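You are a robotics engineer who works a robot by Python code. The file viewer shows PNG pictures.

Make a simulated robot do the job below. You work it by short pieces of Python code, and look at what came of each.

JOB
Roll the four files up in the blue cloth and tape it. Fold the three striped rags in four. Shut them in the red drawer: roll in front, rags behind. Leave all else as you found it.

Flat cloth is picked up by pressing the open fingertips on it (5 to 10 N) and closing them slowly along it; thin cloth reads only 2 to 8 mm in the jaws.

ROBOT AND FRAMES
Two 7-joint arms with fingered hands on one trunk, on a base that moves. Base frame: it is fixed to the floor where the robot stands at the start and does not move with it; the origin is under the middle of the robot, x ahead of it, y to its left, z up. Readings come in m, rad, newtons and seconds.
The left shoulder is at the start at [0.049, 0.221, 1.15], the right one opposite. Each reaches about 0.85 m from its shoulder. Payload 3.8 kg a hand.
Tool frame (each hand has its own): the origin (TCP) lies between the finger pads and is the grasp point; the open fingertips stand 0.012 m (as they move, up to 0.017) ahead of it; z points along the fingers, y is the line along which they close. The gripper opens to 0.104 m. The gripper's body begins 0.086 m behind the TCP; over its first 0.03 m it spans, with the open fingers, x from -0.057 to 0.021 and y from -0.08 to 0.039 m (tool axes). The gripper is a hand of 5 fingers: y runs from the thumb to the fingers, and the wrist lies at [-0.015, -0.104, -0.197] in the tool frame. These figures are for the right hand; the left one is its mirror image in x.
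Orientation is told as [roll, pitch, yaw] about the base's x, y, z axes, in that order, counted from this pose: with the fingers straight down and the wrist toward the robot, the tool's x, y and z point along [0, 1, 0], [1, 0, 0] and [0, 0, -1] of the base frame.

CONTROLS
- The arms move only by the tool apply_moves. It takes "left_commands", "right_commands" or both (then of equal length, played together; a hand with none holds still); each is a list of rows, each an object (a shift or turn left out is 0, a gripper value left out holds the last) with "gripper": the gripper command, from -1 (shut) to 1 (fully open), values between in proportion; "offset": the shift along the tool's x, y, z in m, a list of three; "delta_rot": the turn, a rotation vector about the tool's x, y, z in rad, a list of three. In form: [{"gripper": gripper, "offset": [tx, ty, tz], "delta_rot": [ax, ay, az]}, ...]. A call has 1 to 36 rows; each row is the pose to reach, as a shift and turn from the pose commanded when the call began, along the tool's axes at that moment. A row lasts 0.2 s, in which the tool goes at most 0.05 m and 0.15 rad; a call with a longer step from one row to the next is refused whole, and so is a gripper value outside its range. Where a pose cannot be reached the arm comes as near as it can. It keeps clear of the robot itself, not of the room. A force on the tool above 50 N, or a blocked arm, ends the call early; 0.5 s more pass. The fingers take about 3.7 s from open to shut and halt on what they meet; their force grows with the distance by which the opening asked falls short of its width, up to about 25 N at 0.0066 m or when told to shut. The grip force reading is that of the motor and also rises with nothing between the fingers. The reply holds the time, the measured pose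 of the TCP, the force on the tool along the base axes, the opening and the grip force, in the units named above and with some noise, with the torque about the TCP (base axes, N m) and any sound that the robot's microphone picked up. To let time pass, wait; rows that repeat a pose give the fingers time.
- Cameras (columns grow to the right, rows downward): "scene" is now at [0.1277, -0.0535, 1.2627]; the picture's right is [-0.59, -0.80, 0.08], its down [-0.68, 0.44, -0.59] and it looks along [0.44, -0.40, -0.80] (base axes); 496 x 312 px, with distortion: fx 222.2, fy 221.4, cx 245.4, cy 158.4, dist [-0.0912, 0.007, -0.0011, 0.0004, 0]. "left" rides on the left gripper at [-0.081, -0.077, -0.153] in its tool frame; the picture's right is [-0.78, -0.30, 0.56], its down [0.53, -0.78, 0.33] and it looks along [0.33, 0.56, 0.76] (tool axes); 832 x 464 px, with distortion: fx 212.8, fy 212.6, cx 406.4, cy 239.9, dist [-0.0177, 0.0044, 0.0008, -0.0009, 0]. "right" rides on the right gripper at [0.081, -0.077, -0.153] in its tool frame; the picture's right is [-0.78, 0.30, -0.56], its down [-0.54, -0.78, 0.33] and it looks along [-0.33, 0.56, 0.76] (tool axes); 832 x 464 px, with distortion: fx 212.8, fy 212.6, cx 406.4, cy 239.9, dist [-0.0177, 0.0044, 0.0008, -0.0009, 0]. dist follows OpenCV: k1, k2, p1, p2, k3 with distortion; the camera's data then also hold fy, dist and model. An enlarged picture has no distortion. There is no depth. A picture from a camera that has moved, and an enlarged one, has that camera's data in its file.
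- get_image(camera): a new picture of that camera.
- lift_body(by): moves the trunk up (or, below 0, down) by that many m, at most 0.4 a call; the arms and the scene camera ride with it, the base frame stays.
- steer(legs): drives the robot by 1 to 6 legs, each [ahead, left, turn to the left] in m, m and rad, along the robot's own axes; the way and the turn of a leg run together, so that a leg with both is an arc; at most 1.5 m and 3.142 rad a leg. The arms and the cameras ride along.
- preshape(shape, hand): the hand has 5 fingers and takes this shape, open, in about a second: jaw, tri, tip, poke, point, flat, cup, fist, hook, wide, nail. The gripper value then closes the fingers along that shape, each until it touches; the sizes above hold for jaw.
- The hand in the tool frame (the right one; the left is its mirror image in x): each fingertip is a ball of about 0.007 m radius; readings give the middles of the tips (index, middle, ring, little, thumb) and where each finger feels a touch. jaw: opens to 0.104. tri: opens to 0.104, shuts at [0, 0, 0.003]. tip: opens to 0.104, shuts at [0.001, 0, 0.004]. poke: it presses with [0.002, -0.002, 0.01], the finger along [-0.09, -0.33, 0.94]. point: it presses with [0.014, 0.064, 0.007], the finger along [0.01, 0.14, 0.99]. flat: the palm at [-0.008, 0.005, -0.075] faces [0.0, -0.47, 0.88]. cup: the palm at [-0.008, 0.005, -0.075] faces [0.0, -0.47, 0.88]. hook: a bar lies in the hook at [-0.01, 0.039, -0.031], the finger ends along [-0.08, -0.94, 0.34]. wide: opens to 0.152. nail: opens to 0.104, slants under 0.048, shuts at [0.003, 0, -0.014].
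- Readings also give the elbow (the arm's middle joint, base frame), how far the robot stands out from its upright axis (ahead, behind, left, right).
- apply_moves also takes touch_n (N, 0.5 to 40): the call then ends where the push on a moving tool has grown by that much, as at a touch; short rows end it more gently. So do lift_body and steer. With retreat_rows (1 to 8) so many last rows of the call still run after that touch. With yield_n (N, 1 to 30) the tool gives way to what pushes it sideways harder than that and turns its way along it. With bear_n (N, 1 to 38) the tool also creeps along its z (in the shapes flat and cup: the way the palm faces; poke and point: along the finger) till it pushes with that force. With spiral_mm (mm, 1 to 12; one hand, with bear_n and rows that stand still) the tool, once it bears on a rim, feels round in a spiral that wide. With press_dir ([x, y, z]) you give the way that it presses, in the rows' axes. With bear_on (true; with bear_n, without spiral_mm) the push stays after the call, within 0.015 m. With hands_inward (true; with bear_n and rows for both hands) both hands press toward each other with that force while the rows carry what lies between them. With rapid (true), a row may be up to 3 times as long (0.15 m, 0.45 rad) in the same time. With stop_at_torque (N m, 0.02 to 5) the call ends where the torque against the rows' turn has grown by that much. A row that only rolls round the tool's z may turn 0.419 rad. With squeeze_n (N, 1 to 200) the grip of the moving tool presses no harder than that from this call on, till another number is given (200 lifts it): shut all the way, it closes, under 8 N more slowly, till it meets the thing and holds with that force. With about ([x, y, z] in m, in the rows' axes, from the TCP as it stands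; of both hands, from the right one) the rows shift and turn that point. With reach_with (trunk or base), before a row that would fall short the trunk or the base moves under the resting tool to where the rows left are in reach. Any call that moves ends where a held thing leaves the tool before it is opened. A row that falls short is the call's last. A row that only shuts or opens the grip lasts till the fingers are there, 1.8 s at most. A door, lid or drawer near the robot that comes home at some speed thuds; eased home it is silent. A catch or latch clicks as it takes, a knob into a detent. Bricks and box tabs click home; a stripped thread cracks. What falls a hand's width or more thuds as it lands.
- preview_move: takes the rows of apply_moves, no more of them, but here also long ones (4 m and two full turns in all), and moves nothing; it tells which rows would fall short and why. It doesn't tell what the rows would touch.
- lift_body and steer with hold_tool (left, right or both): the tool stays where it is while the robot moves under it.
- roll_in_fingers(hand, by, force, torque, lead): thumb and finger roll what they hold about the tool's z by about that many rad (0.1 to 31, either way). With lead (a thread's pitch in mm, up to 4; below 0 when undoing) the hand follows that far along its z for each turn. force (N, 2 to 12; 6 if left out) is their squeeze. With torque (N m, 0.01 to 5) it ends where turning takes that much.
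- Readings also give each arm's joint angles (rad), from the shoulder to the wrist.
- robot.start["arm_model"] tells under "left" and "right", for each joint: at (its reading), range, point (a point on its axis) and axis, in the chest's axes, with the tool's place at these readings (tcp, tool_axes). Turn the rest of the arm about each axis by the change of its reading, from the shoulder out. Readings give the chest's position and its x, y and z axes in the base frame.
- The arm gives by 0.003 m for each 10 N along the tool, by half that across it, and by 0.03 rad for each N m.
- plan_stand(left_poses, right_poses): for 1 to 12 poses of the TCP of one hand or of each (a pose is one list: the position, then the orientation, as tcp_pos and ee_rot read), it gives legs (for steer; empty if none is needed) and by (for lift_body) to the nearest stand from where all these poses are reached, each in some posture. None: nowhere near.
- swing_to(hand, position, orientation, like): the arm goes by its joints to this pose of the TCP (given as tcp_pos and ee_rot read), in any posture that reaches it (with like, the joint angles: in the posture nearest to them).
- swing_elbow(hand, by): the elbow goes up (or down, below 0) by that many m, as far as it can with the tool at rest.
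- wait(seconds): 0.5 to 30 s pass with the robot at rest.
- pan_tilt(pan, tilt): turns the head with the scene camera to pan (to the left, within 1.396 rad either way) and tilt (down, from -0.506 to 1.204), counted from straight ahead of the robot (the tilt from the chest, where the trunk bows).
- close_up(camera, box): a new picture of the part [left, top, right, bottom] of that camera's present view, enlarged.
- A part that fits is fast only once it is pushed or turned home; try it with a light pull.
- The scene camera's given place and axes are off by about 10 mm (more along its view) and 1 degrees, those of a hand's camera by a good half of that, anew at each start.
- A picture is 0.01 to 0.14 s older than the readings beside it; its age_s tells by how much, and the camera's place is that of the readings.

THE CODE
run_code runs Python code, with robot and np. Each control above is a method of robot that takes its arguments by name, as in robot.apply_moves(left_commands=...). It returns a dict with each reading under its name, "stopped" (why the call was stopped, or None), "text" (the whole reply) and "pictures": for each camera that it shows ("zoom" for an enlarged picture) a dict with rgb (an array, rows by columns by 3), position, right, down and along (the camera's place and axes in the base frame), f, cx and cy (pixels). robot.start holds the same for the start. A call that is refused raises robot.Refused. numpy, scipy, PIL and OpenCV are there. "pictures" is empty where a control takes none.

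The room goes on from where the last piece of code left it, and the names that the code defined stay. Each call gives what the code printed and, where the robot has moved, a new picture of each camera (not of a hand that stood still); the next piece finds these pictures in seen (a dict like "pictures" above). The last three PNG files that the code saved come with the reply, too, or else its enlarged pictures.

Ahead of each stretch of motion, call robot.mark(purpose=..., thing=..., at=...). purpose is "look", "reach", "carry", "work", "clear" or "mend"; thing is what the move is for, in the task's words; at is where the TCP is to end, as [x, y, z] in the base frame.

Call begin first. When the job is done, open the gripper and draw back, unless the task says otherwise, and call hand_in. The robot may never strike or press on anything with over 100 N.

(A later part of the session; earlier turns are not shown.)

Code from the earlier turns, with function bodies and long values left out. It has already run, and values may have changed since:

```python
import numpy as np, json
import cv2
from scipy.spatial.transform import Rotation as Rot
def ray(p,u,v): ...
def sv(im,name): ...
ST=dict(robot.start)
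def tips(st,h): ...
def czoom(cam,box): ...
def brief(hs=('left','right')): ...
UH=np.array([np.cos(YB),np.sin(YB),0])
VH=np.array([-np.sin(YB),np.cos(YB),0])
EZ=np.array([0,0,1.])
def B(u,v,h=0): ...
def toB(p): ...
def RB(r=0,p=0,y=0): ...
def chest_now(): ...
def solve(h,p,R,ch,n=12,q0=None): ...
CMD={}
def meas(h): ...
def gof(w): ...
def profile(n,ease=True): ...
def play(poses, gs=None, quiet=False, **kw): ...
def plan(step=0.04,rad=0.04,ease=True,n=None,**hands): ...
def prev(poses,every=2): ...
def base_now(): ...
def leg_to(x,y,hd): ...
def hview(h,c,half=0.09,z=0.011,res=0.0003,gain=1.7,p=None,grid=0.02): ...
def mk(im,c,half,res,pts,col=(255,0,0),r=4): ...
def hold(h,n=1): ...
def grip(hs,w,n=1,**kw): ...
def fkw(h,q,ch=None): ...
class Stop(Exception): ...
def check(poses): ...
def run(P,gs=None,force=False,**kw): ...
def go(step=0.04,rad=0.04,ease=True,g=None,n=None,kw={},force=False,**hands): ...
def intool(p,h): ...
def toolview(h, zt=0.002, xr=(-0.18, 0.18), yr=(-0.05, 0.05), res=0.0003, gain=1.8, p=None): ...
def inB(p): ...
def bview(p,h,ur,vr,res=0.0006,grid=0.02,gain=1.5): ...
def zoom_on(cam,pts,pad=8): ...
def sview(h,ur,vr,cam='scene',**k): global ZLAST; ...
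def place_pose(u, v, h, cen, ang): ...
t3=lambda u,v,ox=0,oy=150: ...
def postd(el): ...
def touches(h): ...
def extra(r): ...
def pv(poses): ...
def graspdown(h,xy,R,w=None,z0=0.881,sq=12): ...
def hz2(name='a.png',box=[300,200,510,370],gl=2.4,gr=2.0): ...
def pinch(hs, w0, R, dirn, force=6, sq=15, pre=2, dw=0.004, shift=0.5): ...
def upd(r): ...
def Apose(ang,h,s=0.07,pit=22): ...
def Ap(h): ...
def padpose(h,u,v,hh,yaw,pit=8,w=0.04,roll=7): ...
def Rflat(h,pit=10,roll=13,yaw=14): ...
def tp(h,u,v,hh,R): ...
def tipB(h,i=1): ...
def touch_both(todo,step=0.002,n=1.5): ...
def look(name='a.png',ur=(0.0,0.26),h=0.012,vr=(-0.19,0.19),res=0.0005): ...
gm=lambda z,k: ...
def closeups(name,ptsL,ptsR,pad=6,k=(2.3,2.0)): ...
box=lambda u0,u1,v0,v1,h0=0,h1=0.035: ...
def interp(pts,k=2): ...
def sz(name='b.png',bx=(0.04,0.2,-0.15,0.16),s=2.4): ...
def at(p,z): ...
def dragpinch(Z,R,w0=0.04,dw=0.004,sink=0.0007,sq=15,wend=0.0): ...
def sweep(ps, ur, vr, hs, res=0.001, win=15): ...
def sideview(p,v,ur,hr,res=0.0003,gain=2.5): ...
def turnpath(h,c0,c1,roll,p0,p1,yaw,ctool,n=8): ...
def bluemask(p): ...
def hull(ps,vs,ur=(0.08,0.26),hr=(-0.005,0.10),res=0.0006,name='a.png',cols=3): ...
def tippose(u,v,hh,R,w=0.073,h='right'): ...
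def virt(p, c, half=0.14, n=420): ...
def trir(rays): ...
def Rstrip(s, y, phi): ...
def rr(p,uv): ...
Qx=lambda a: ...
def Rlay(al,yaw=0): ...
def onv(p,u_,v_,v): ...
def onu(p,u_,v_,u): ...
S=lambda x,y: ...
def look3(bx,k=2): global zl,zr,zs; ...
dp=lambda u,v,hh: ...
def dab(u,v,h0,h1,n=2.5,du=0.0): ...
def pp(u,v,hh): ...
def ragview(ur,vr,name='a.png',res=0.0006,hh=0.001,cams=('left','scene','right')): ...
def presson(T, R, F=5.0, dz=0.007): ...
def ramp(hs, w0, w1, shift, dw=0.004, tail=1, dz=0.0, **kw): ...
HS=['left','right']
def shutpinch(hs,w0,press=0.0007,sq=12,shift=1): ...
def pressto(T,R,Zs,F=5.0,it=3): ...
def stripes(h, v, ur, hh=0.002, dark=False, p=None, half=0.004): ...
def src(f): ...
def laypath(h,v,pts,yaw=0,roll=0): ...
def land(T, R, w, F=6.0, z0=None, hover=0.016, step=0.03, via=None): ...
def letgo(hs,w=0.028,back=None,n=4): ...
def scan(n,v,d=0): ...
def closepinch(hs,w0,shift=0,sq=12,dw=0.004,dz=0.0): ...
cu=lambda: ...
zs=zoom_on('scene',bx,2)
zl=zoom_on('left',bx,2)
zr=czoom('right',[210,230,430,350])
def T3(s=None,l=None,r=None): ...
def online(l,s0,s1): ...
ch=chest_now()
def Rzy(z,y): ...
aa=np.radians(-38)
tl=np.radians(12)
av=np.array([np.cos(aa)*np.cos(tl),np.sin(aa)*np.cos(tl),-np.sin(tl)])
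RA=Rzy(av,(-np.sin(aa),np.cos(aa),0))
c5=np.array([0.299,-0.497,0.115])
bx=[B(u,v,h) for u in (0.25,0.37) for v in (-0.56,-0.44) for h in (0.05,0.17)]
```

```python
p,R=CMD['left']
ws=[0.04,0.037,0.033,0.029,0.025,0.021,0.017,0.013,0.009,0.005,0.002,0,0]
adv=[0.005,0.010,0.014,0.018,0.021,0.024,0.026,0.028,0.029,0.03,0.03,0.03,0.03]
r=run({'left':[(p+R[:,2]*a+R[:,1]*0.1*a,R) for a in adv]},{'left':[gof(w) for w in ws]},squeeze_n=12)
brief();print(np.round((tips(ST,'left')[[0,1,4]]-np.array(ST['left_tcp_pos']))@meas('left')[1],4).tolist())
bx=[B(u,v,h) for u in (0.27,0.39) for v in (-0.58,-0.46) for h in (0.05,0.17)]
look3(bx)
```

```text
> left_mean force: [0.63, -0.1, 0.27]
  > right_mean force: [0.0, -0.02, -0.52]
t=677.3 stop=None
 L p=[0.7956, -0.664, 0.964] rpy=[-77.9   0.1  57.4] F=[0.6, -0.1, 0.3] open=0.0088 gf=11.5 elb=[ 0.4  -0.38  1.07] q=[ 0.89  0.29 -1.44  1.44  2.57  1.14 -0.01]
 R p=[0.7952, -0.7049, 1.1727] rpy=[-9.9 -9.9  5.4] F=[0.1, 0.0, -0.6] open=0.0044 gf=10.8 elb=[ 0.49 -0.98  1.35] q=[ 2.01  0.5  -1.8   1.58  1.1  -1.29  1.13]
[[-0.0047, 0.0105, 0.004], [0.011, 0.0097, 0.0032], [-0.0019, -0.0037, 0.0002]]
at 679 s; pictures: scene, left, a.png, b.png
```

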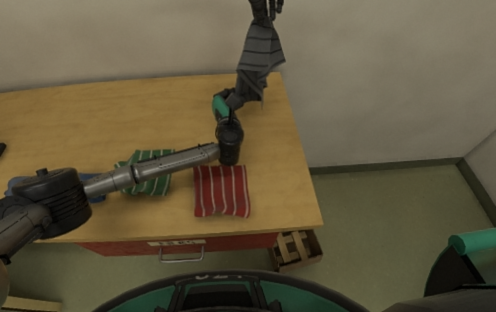

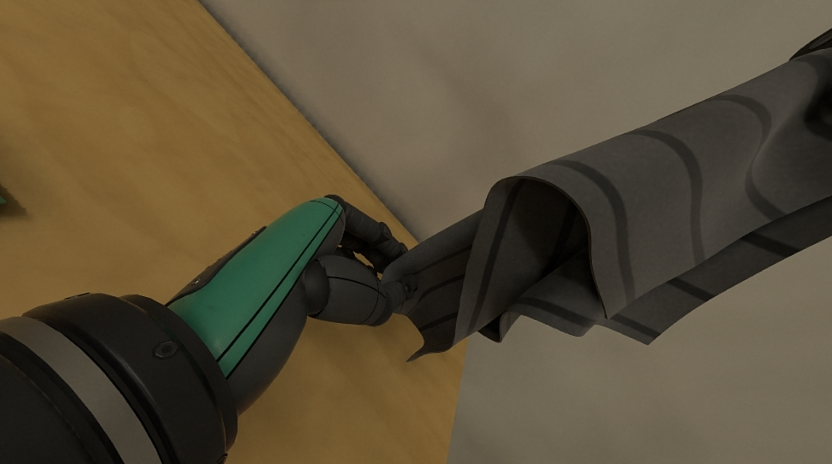

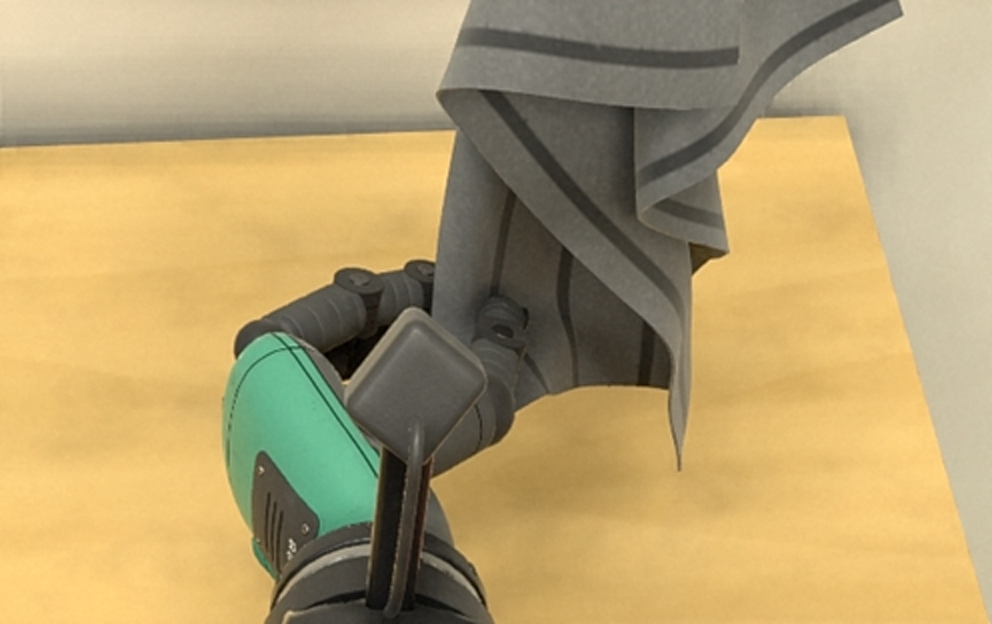

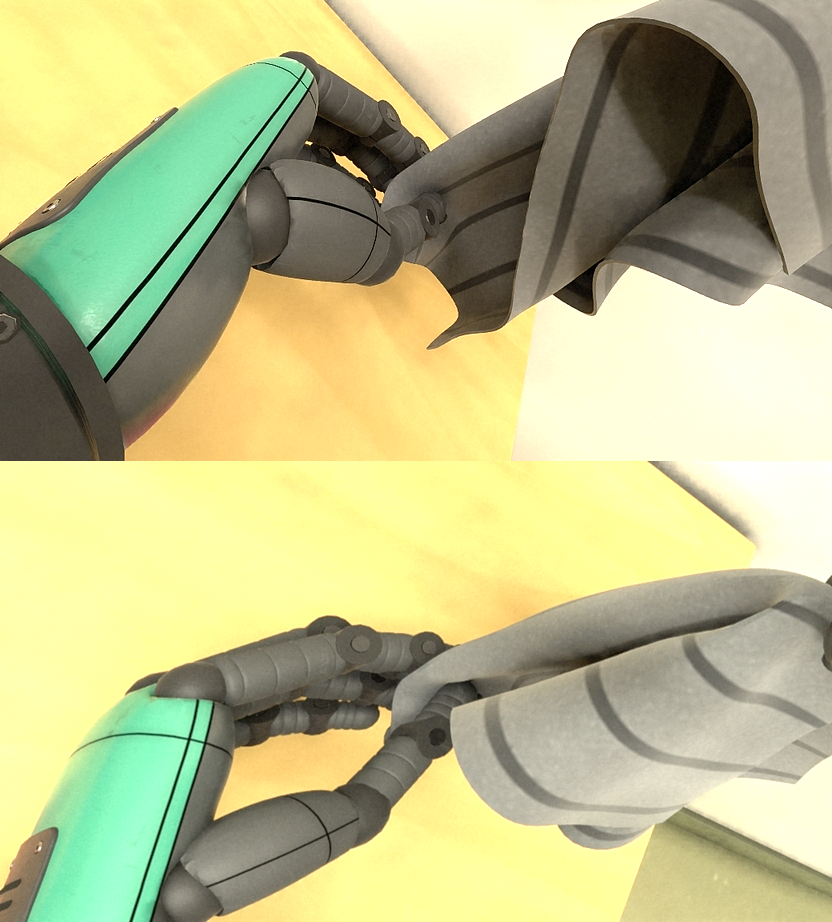

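```python
robot.mark(purpose='work',thing='gray striped rag: first fold, both halves hang',at=B(0.40,-0.505,0.165).tolist())
from scipy.spatial.transform import Slerp
def sl(R0,R1,t): return Slerp([0,1],Rot.from_matrix(np.array([R0,R1])))(t).as_matrix()
RL0,RR0=CMD['left'][1],CMD['right'][1];RL1,RR1=RB(-5,-6,0),RB(5,-6,0)
Ls=np.array([toB(CMD['left'][0]),(0.345,-0.455,0.15),(0.37,-0.41,0.172),(0.40,-0.395,0.168)]);Rs_=np.array([toB(CMD['right'][0]),(0.345,-0.575,0.322),(0.37,-0.60,0.268),(0.40,-0.613,0.168)])
from scipy.interpolate import CubicSpline
cl,cr=CubicSpline([0,1/3,2/3,1],Ls),CubicSpline([0,1/3,2/3,1],Rs_)
ts=profile(20)
P={'left':[(B(*cl(t)),sl(RL0,RL1,t)) for t in ts],'right':[(B(*cr(t)),sl(RR0,RR1,t)) for t in ts]}
print(np.round([np.linalg.norm(a[0]-b[0]) for a,b in zip(P['left'],P['right'])],3))
r=run(P);brief()
bx=[B(u,v,h) for u in (0.34,0.46) for v in (-0.68,-0.34) for h in (0,0.18)]
look3(bx)
```

```text
[0.213 0.213 0.212 0.212 0.211 0.21  0.21  0.209 0.209 0.21  0.211 0.212 0.213 0.214 0.216 0.217 0.218 0.218 0.218 0.218]
PREVIEW 20 rows: ["left hand would fall short: row 7, 8, 9, 10, 11, 12, 13, 14, 15, 16, 17, 18, 19, 20 (row 7: the arm would meet the robot's body; short by 0.006 m and 0.035 rad; another posture of the arm reaches the last pose; with reach_with the robot looks for a place from which the rows are in reach)"]
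Traceback (most recent call last):
  File "code203", line 11, in <module>
    r=run(P);brief()
  File "code22", line 13, in run
    if not check(P) and not force: raise Stop('preview')
                                   ^^^^^^^^^^^^^^^^^^^^^
Stop: preview
at 679 s; pictures: scene
```

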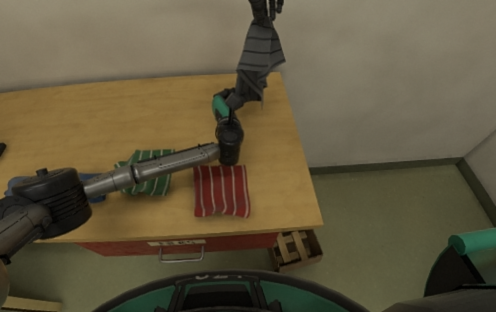

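```python
keys=Rot.from_matrix(np.array([RL0,RB(-62,-6,0),RB(-38,-6,0),RL1]));SL=Slerp([0,0.4,0.7,1],keys)
ts=profile(24)
P={'left':[(B(*cl(t)),SL(t).as_matrix()) for t in np.clip(ts,0,1)],'right':[(B(*cr(t)),sl(RR0,RR1,t)) for t in np.clip(ts,0,1)]}
r=run(P);brief()
bx=[B(u,v,h) for u in (0.34,0.46) for v in (-0.68,-0.34) for h in (0,0.18)]
look3(bx)
```

```text
t=684.2 stop=None
 L p=[0.851, -0.5334, 1.0259] rpy=[-4.8 -6.1  5.5] F=[0.5, 0.1, 0.2] open=0.0058 gf=12.3 elb=[ 0.46 -0.38  1.35] q=[ 2.02  0.24 -2.41  1.23  1.49 -0.54  1.23]
 R p=[0.8707, -0.7504, 1.0263] rpy=[ 5.  -6.   5.6] F=[0.0, -0.1, -0.2] open=0.0044 gf=12.1 elb=[ 0.5  -1.    1.27] q=[ 1.69  0.58 -1.82  1.29  1.13 -0.81  0.98]
at 685 s; pictures: scene, right, left, a.png, b.png
```

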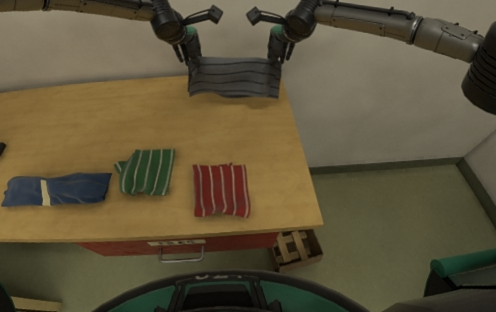

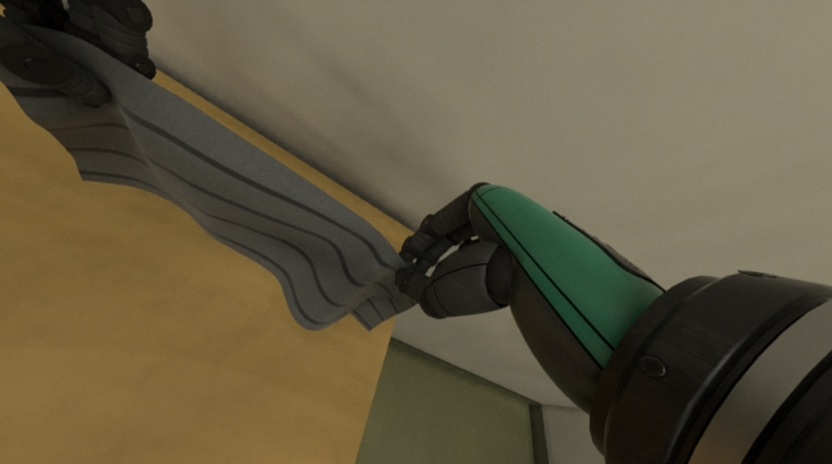

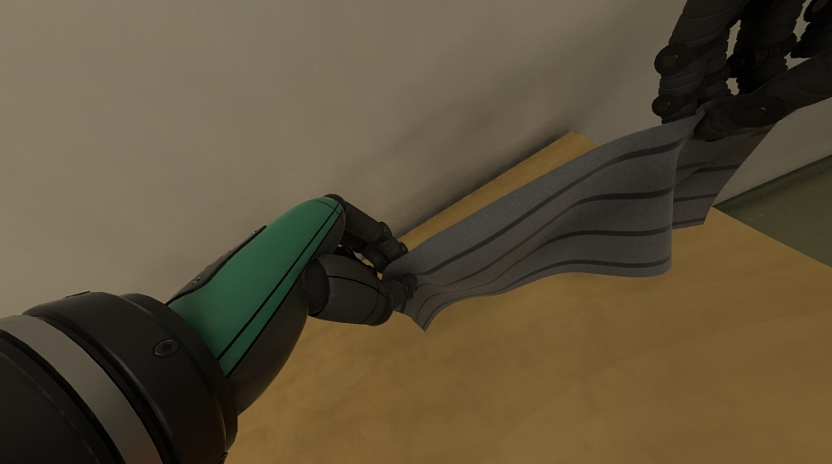

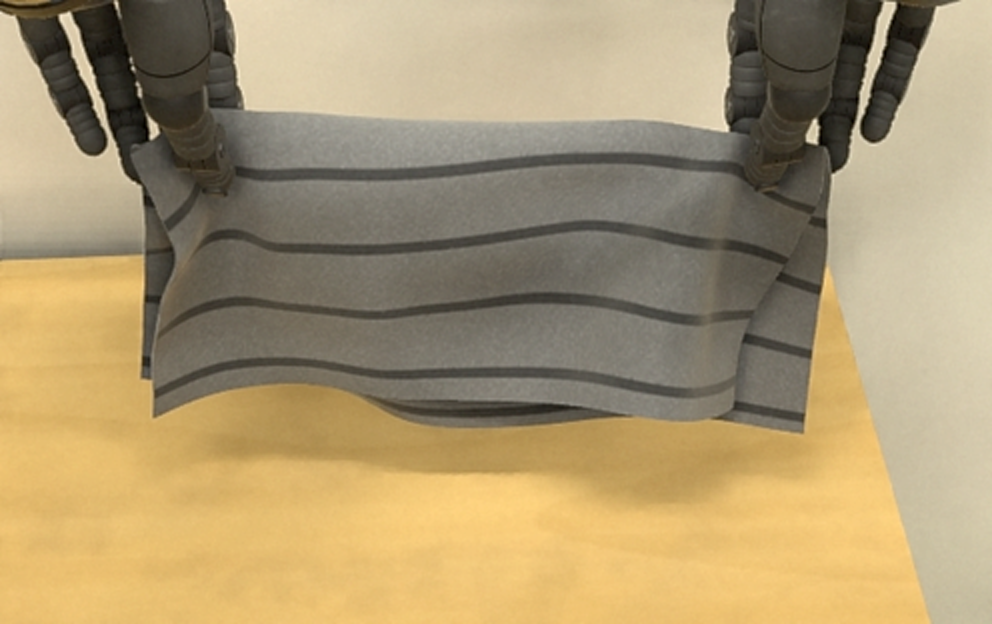

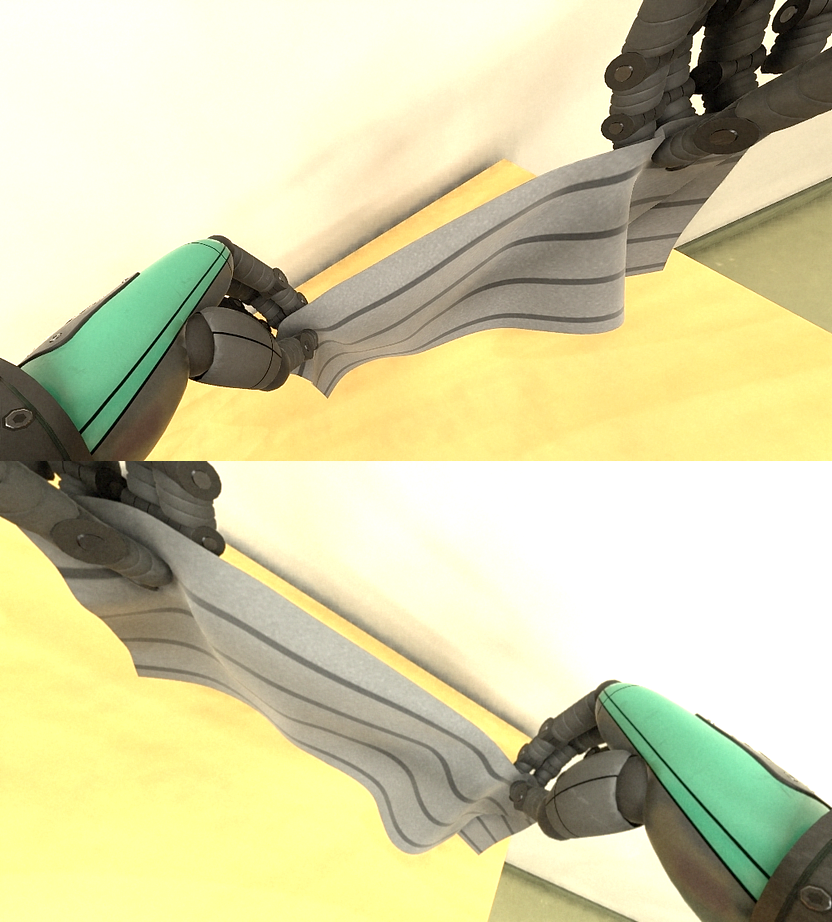

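```python
r=go(step=0.008,left=[(B(0.41,-0.389,0.155),RB(0,-7,0))],right=[(B(0.41,-0.619,0.155),RB(0,-7,0))])
brief()
look3(bx)
```

```text
t=686.2 stop=None
 L p=[0.8603, -0.5265, 1.0124] rpy=[ 0.  -7.   5.3] F=[0.1, -0.6, 0.2] open=0.0058 gf=11.7 elb=[ 0.46 -0.37  1.32] q=[ 1.91  0.26 -2.28  1.17  1.33 -0.66  1.2 ]
 R p=[0.8812, -0.7551, 1.0126] rpy=[ 0.1 -7.2  5.8] F=[-0.1, 0.6, -0.3] open=0.0044 gf=11.7 elb=[ 0.51 -0.99  1.26] q=[ 1.68  0.52 -1.85  1.24  1.06 -0.82  1.  ]
at 687 s; pictures: scene, right, left, a.png, b.png
```

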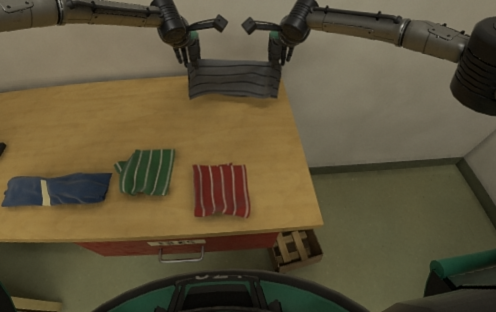

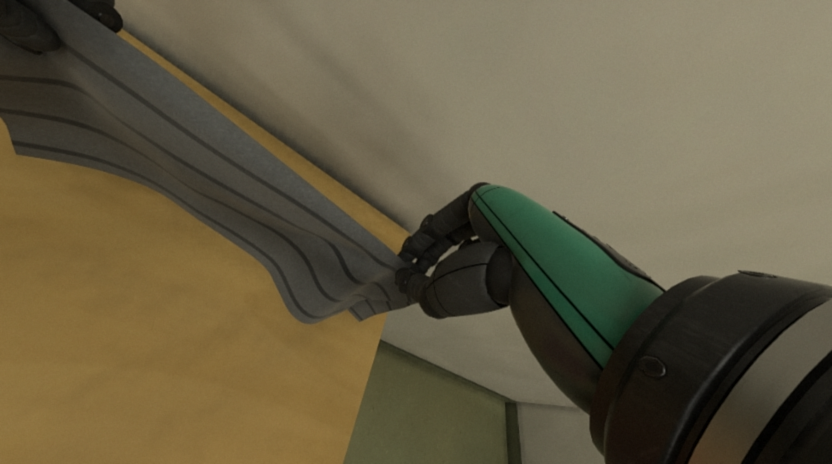

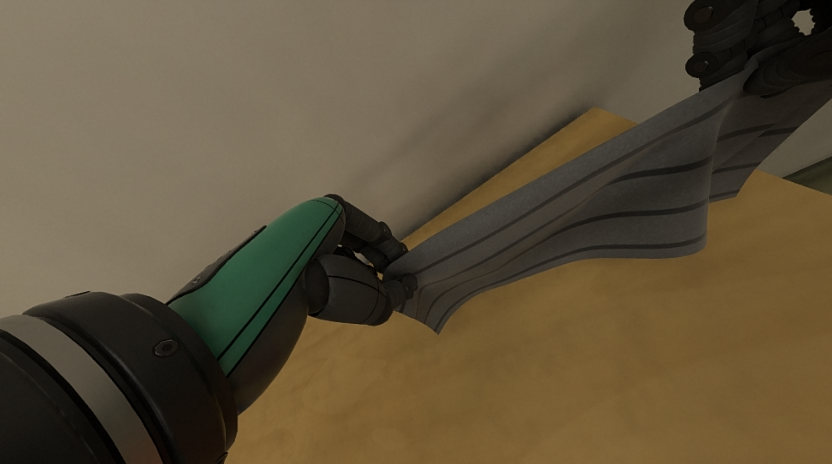

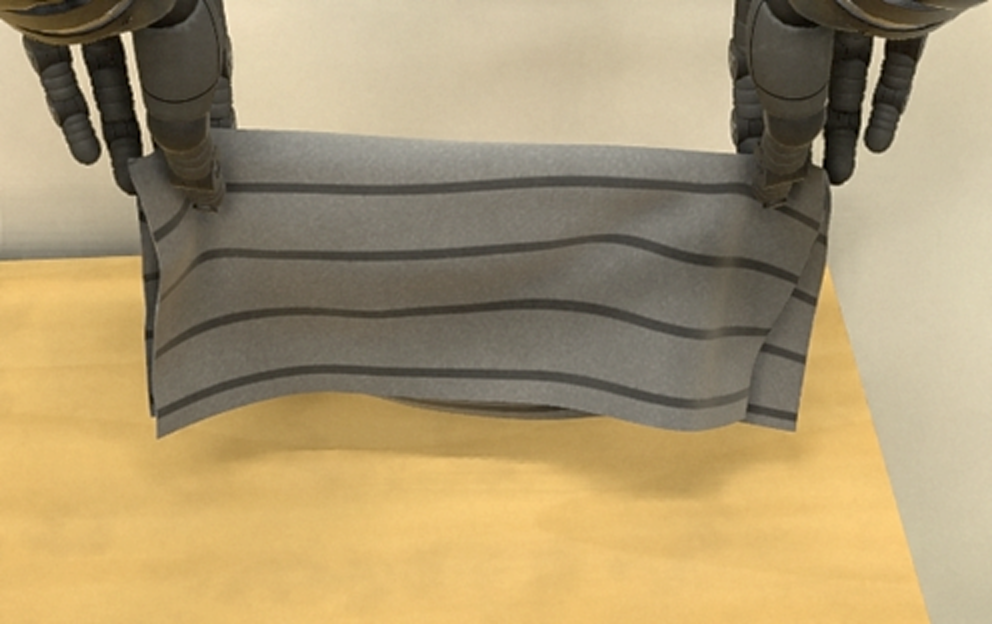

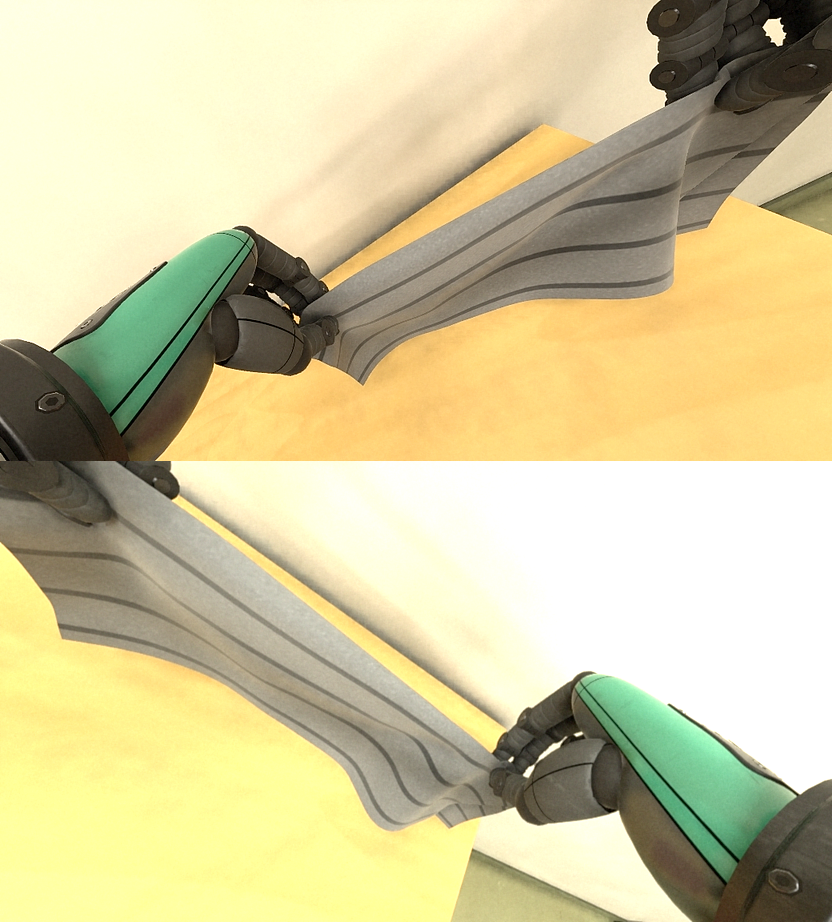

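```python
robot.mark(purpose='work',thing='gray striped rag: first fold, lay it down doubled',at=B(0.24,-0.5,0.02).tolist())
pts=[(0.42,0.13,-8),(0.395,0.098,-12),(0.35,0.068,-18),(0.295,0.04,-25),(0.24,0.02,-30)]
sw=np.array([-0.014,-0.006,0.0,0.0,0.0])
r=go(step=0.018,rad=0.02,left=laypath('left',-0.389+sw,pts),right=laypath('right',-0.618+sw,pts))
brief()
ragview((0.17,0.42),(-0.70,-0.32),'c.png',res=0.0007,hh=0.003)
bx=[B(u,v,h) for u in (0.2,0.38) for v in (-0.68,-0.34) for h in (0,0.04)]
look3(bx)
```

```text
t=690.6 stop=None
 L p=[0.6903, -0.5427, 0.8778] rpy=[ -0.1 -29.7   5.3] F=[0.6, -1.1, 0.3] open=0.0058 gf=11.9 elb=[ 0.43 -0.29  1.2 ] q=[ 1.45  0.57 -2.19  1.88 -0.12 -1.27  2.12]
 R p=[0.7117, -0.7713, 0.8813] rpy=[  0.  -29.9   5.6] F=[0.0, 0.9, -0.4] open=0.0044 gf=11.9 elb=[ 0.44 -1.08  1.17] q=[ 1.26  0.85 -1.96  1.94 -0.27 -1.13  1.95]
at 691 s; pictures: scene, right, left, c.png, a.png, b.png
```

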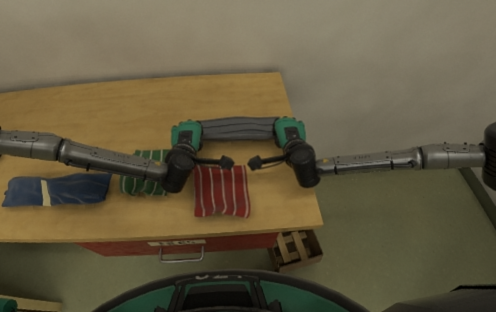

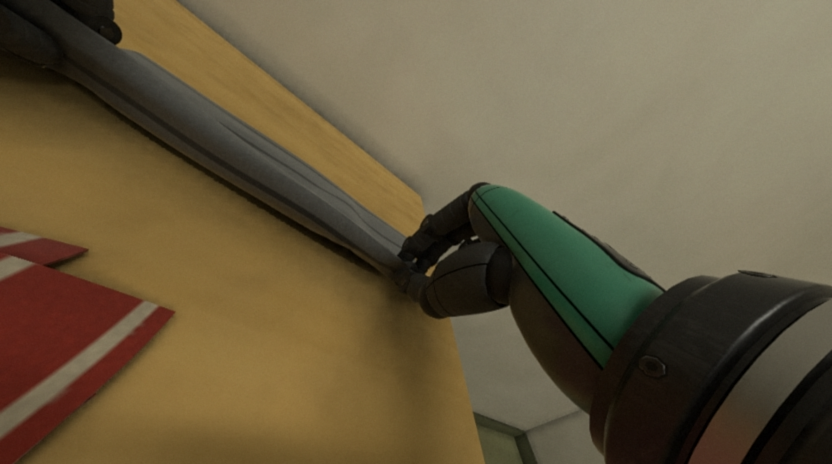

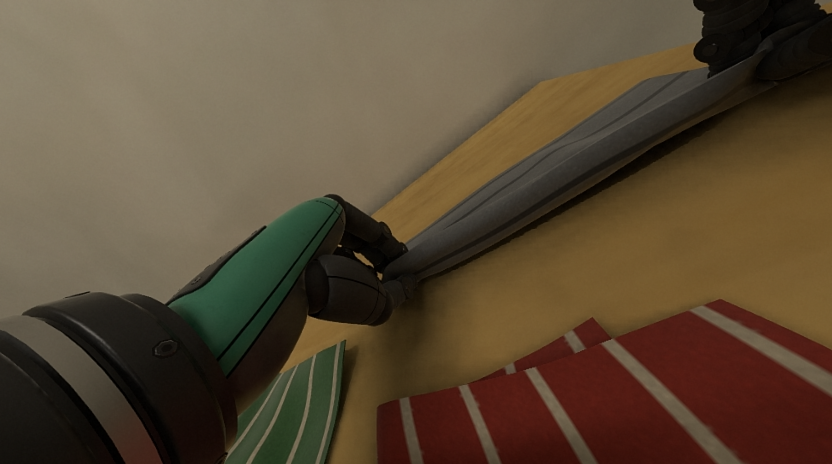

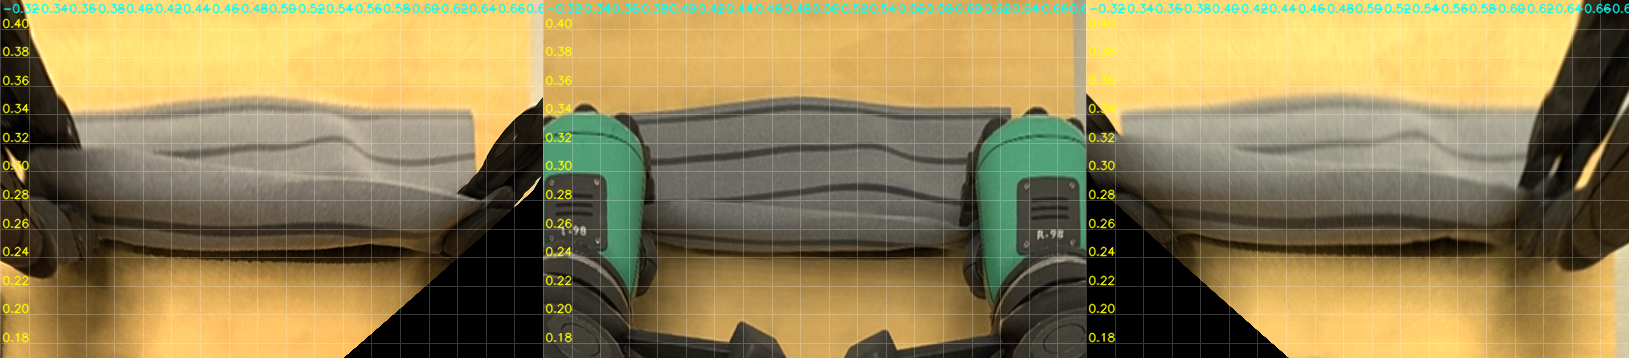

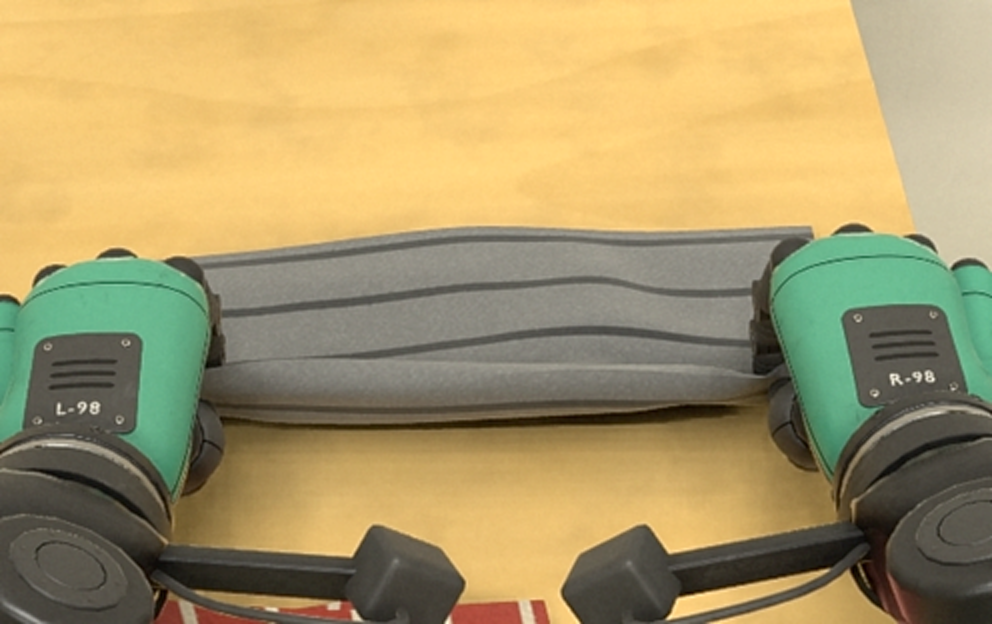

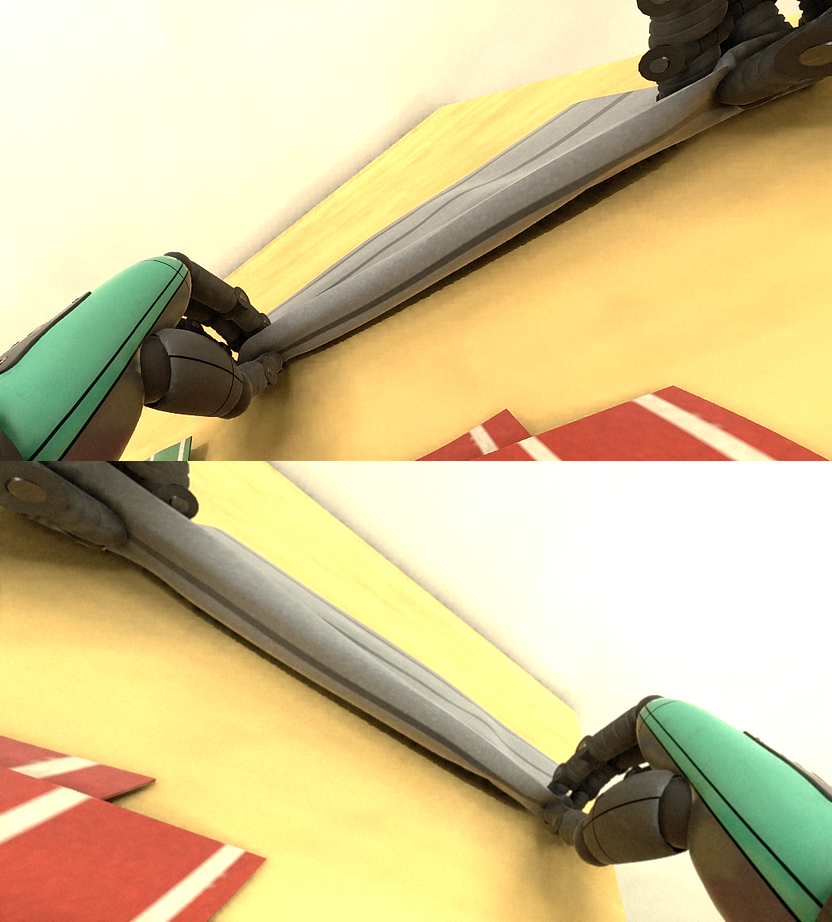

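```python
r=go(step=0.015,left=laypath('left',-0.389,[(0.225,0.019,-42)]),right=laypath('right',-0.618,[(0.225,0.019,-42)]))
robot.mark(purpose='clear',thing='gray striped rag: let go of the first fold',at=B(0.18,-0.5,0.03).tolist())
P={};G={}
for h in HS:
    p,R=CMD[h]
    P[h]=[(p+EZ*0.001,R)]*3+[(p+EZ*(0.001+0.0006*k)-UH*0.006*k,R) for k in range(1,8)]
    G[h]=[gof(0.016)]*10
r=run(P,G);brief()
ragview((0.17,0.42),(-0.70,-0.32),'c.png',res=0.0007,hh=0.003)
look3(bx)
```

```text
t=695.5 stop=None
 L p=[0.6333, -0.5472, 0.8818] rpy=[ -0.1 -41.9   5.4] F=[0.6, -0.1, 0.2] open=0.0165 gf=0.1 elb=[ 0.4  -0.28  1.15] q=[ 1.24  0.62 -2.17  1.98 -0.49 -1.55  2.13]
 R p=[0.655, -0.7764, 0.8853] rpy=[ -0.1 -41.9   5.8] F=[-0.2, -0.1, -0.4] open=0.0167 gf=0.1 elb=[ 0.42 -1.09  1.15] q=[ 1.13  0.88 -2.04  2.05 -0.65 -1.38  2.08]
at 695 s; pictures: scene, right, left, c.png, a.png, b.png
```

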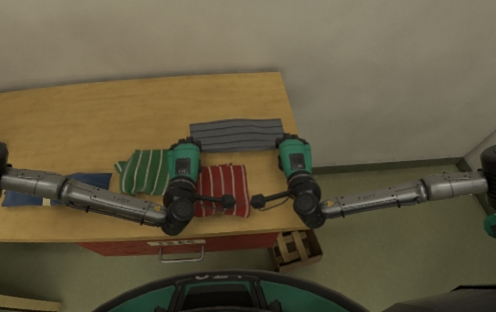

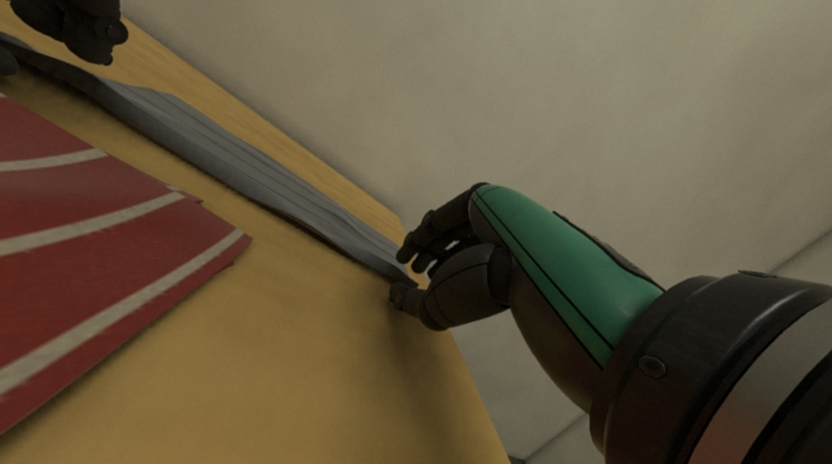

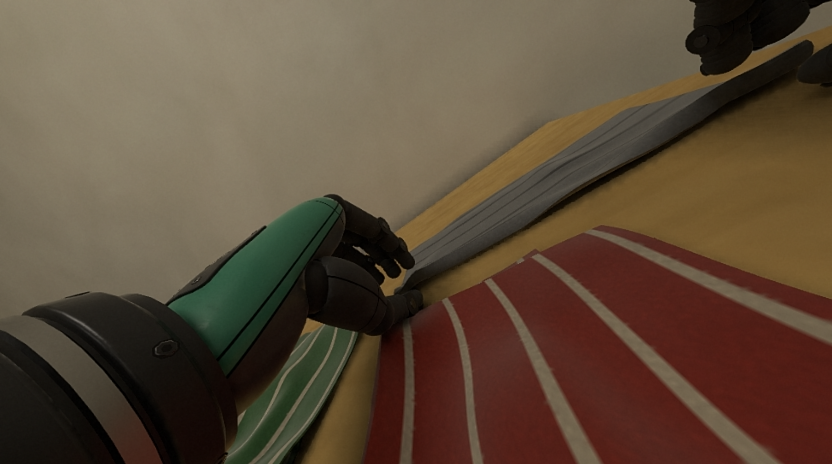

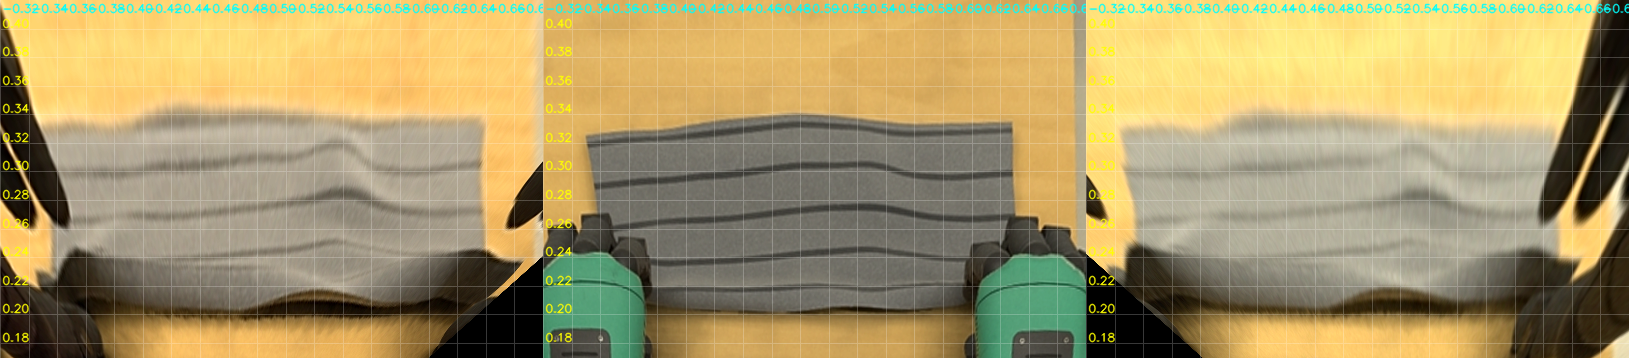

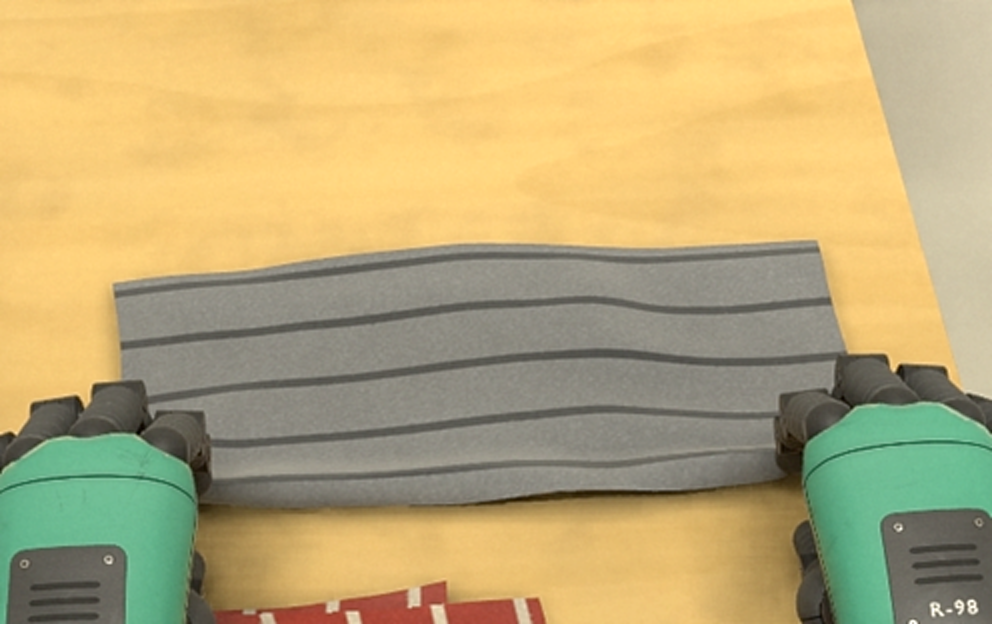

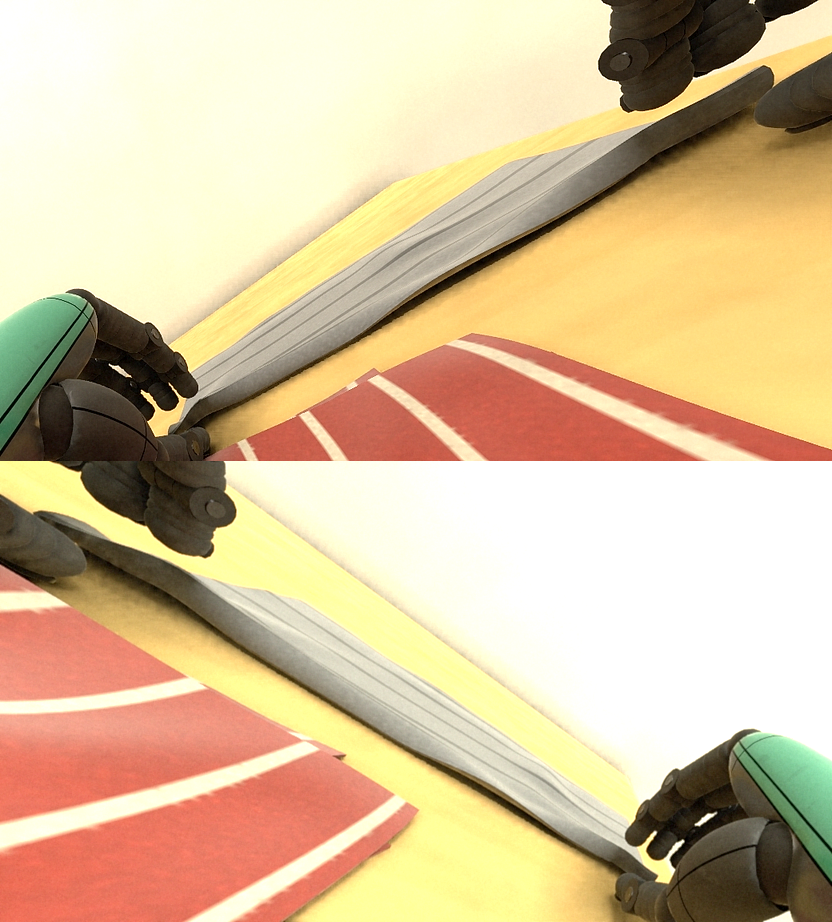

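```python
robot.mark(purpose='reach',thing='gray striped rag: second fold',at=B(0.268,-0.505,0.06).tolist())
pL,RL=CMD['left'];pR,RR=CMD['right']
r=go(step=0.03,left=[(pL+EZ*0.035,RB(0,-36,0)),(B(0.19,-0.34,0.10),RB(0,-20,-10)),(B(0.20,-0.28,0.12),RB(0,-15,-20))],
     right=[(pR+EZ*0.035,RB(0,-34,0)),(B(0.225,-0.59,0.09),RB(0,-12,30)),(B(0.268,-0.505,0.065),RB(0.5,-1.0,90))],g={'left':0.03,'right':0.04})
brief()
ragview((0.15,0.39),(-0.70,-0.32),'c.png',res=0.0007,hh=0.004)
bx=[B(u,v,h) for u in (0.18,0.35) for v in (-0.67,-0.33) for h in (0,0.04)]
look3(bx)
```

```text
t=700.4 stop=None
 L p=[0.6407, -0.4375, 0.9776] rpy=[  0.  -14.9 -14.6] F=[0.3, 0.0, 0.2] open=0.0272 gf=0.0 elb=[ 0.28 -0.17  1.26] q=[ 1.84  1.26 -2.18  2.2   0.48 -0.6   1.22]
 R p=[0.728, -0.6556, 0.9227] rpy=[ 0.6 -1.  95.8] F=[0.0, -0.4, -0.4] open=0.0394 gf=0.1 elb=[ 0.51 -0.96  1.21] q=[ 1.49  0.43 -1.79  1.1   2.23 -0.94 -1.19]
at 700 s; pictures: scene, right, left, c.png, a.png, b.png
```

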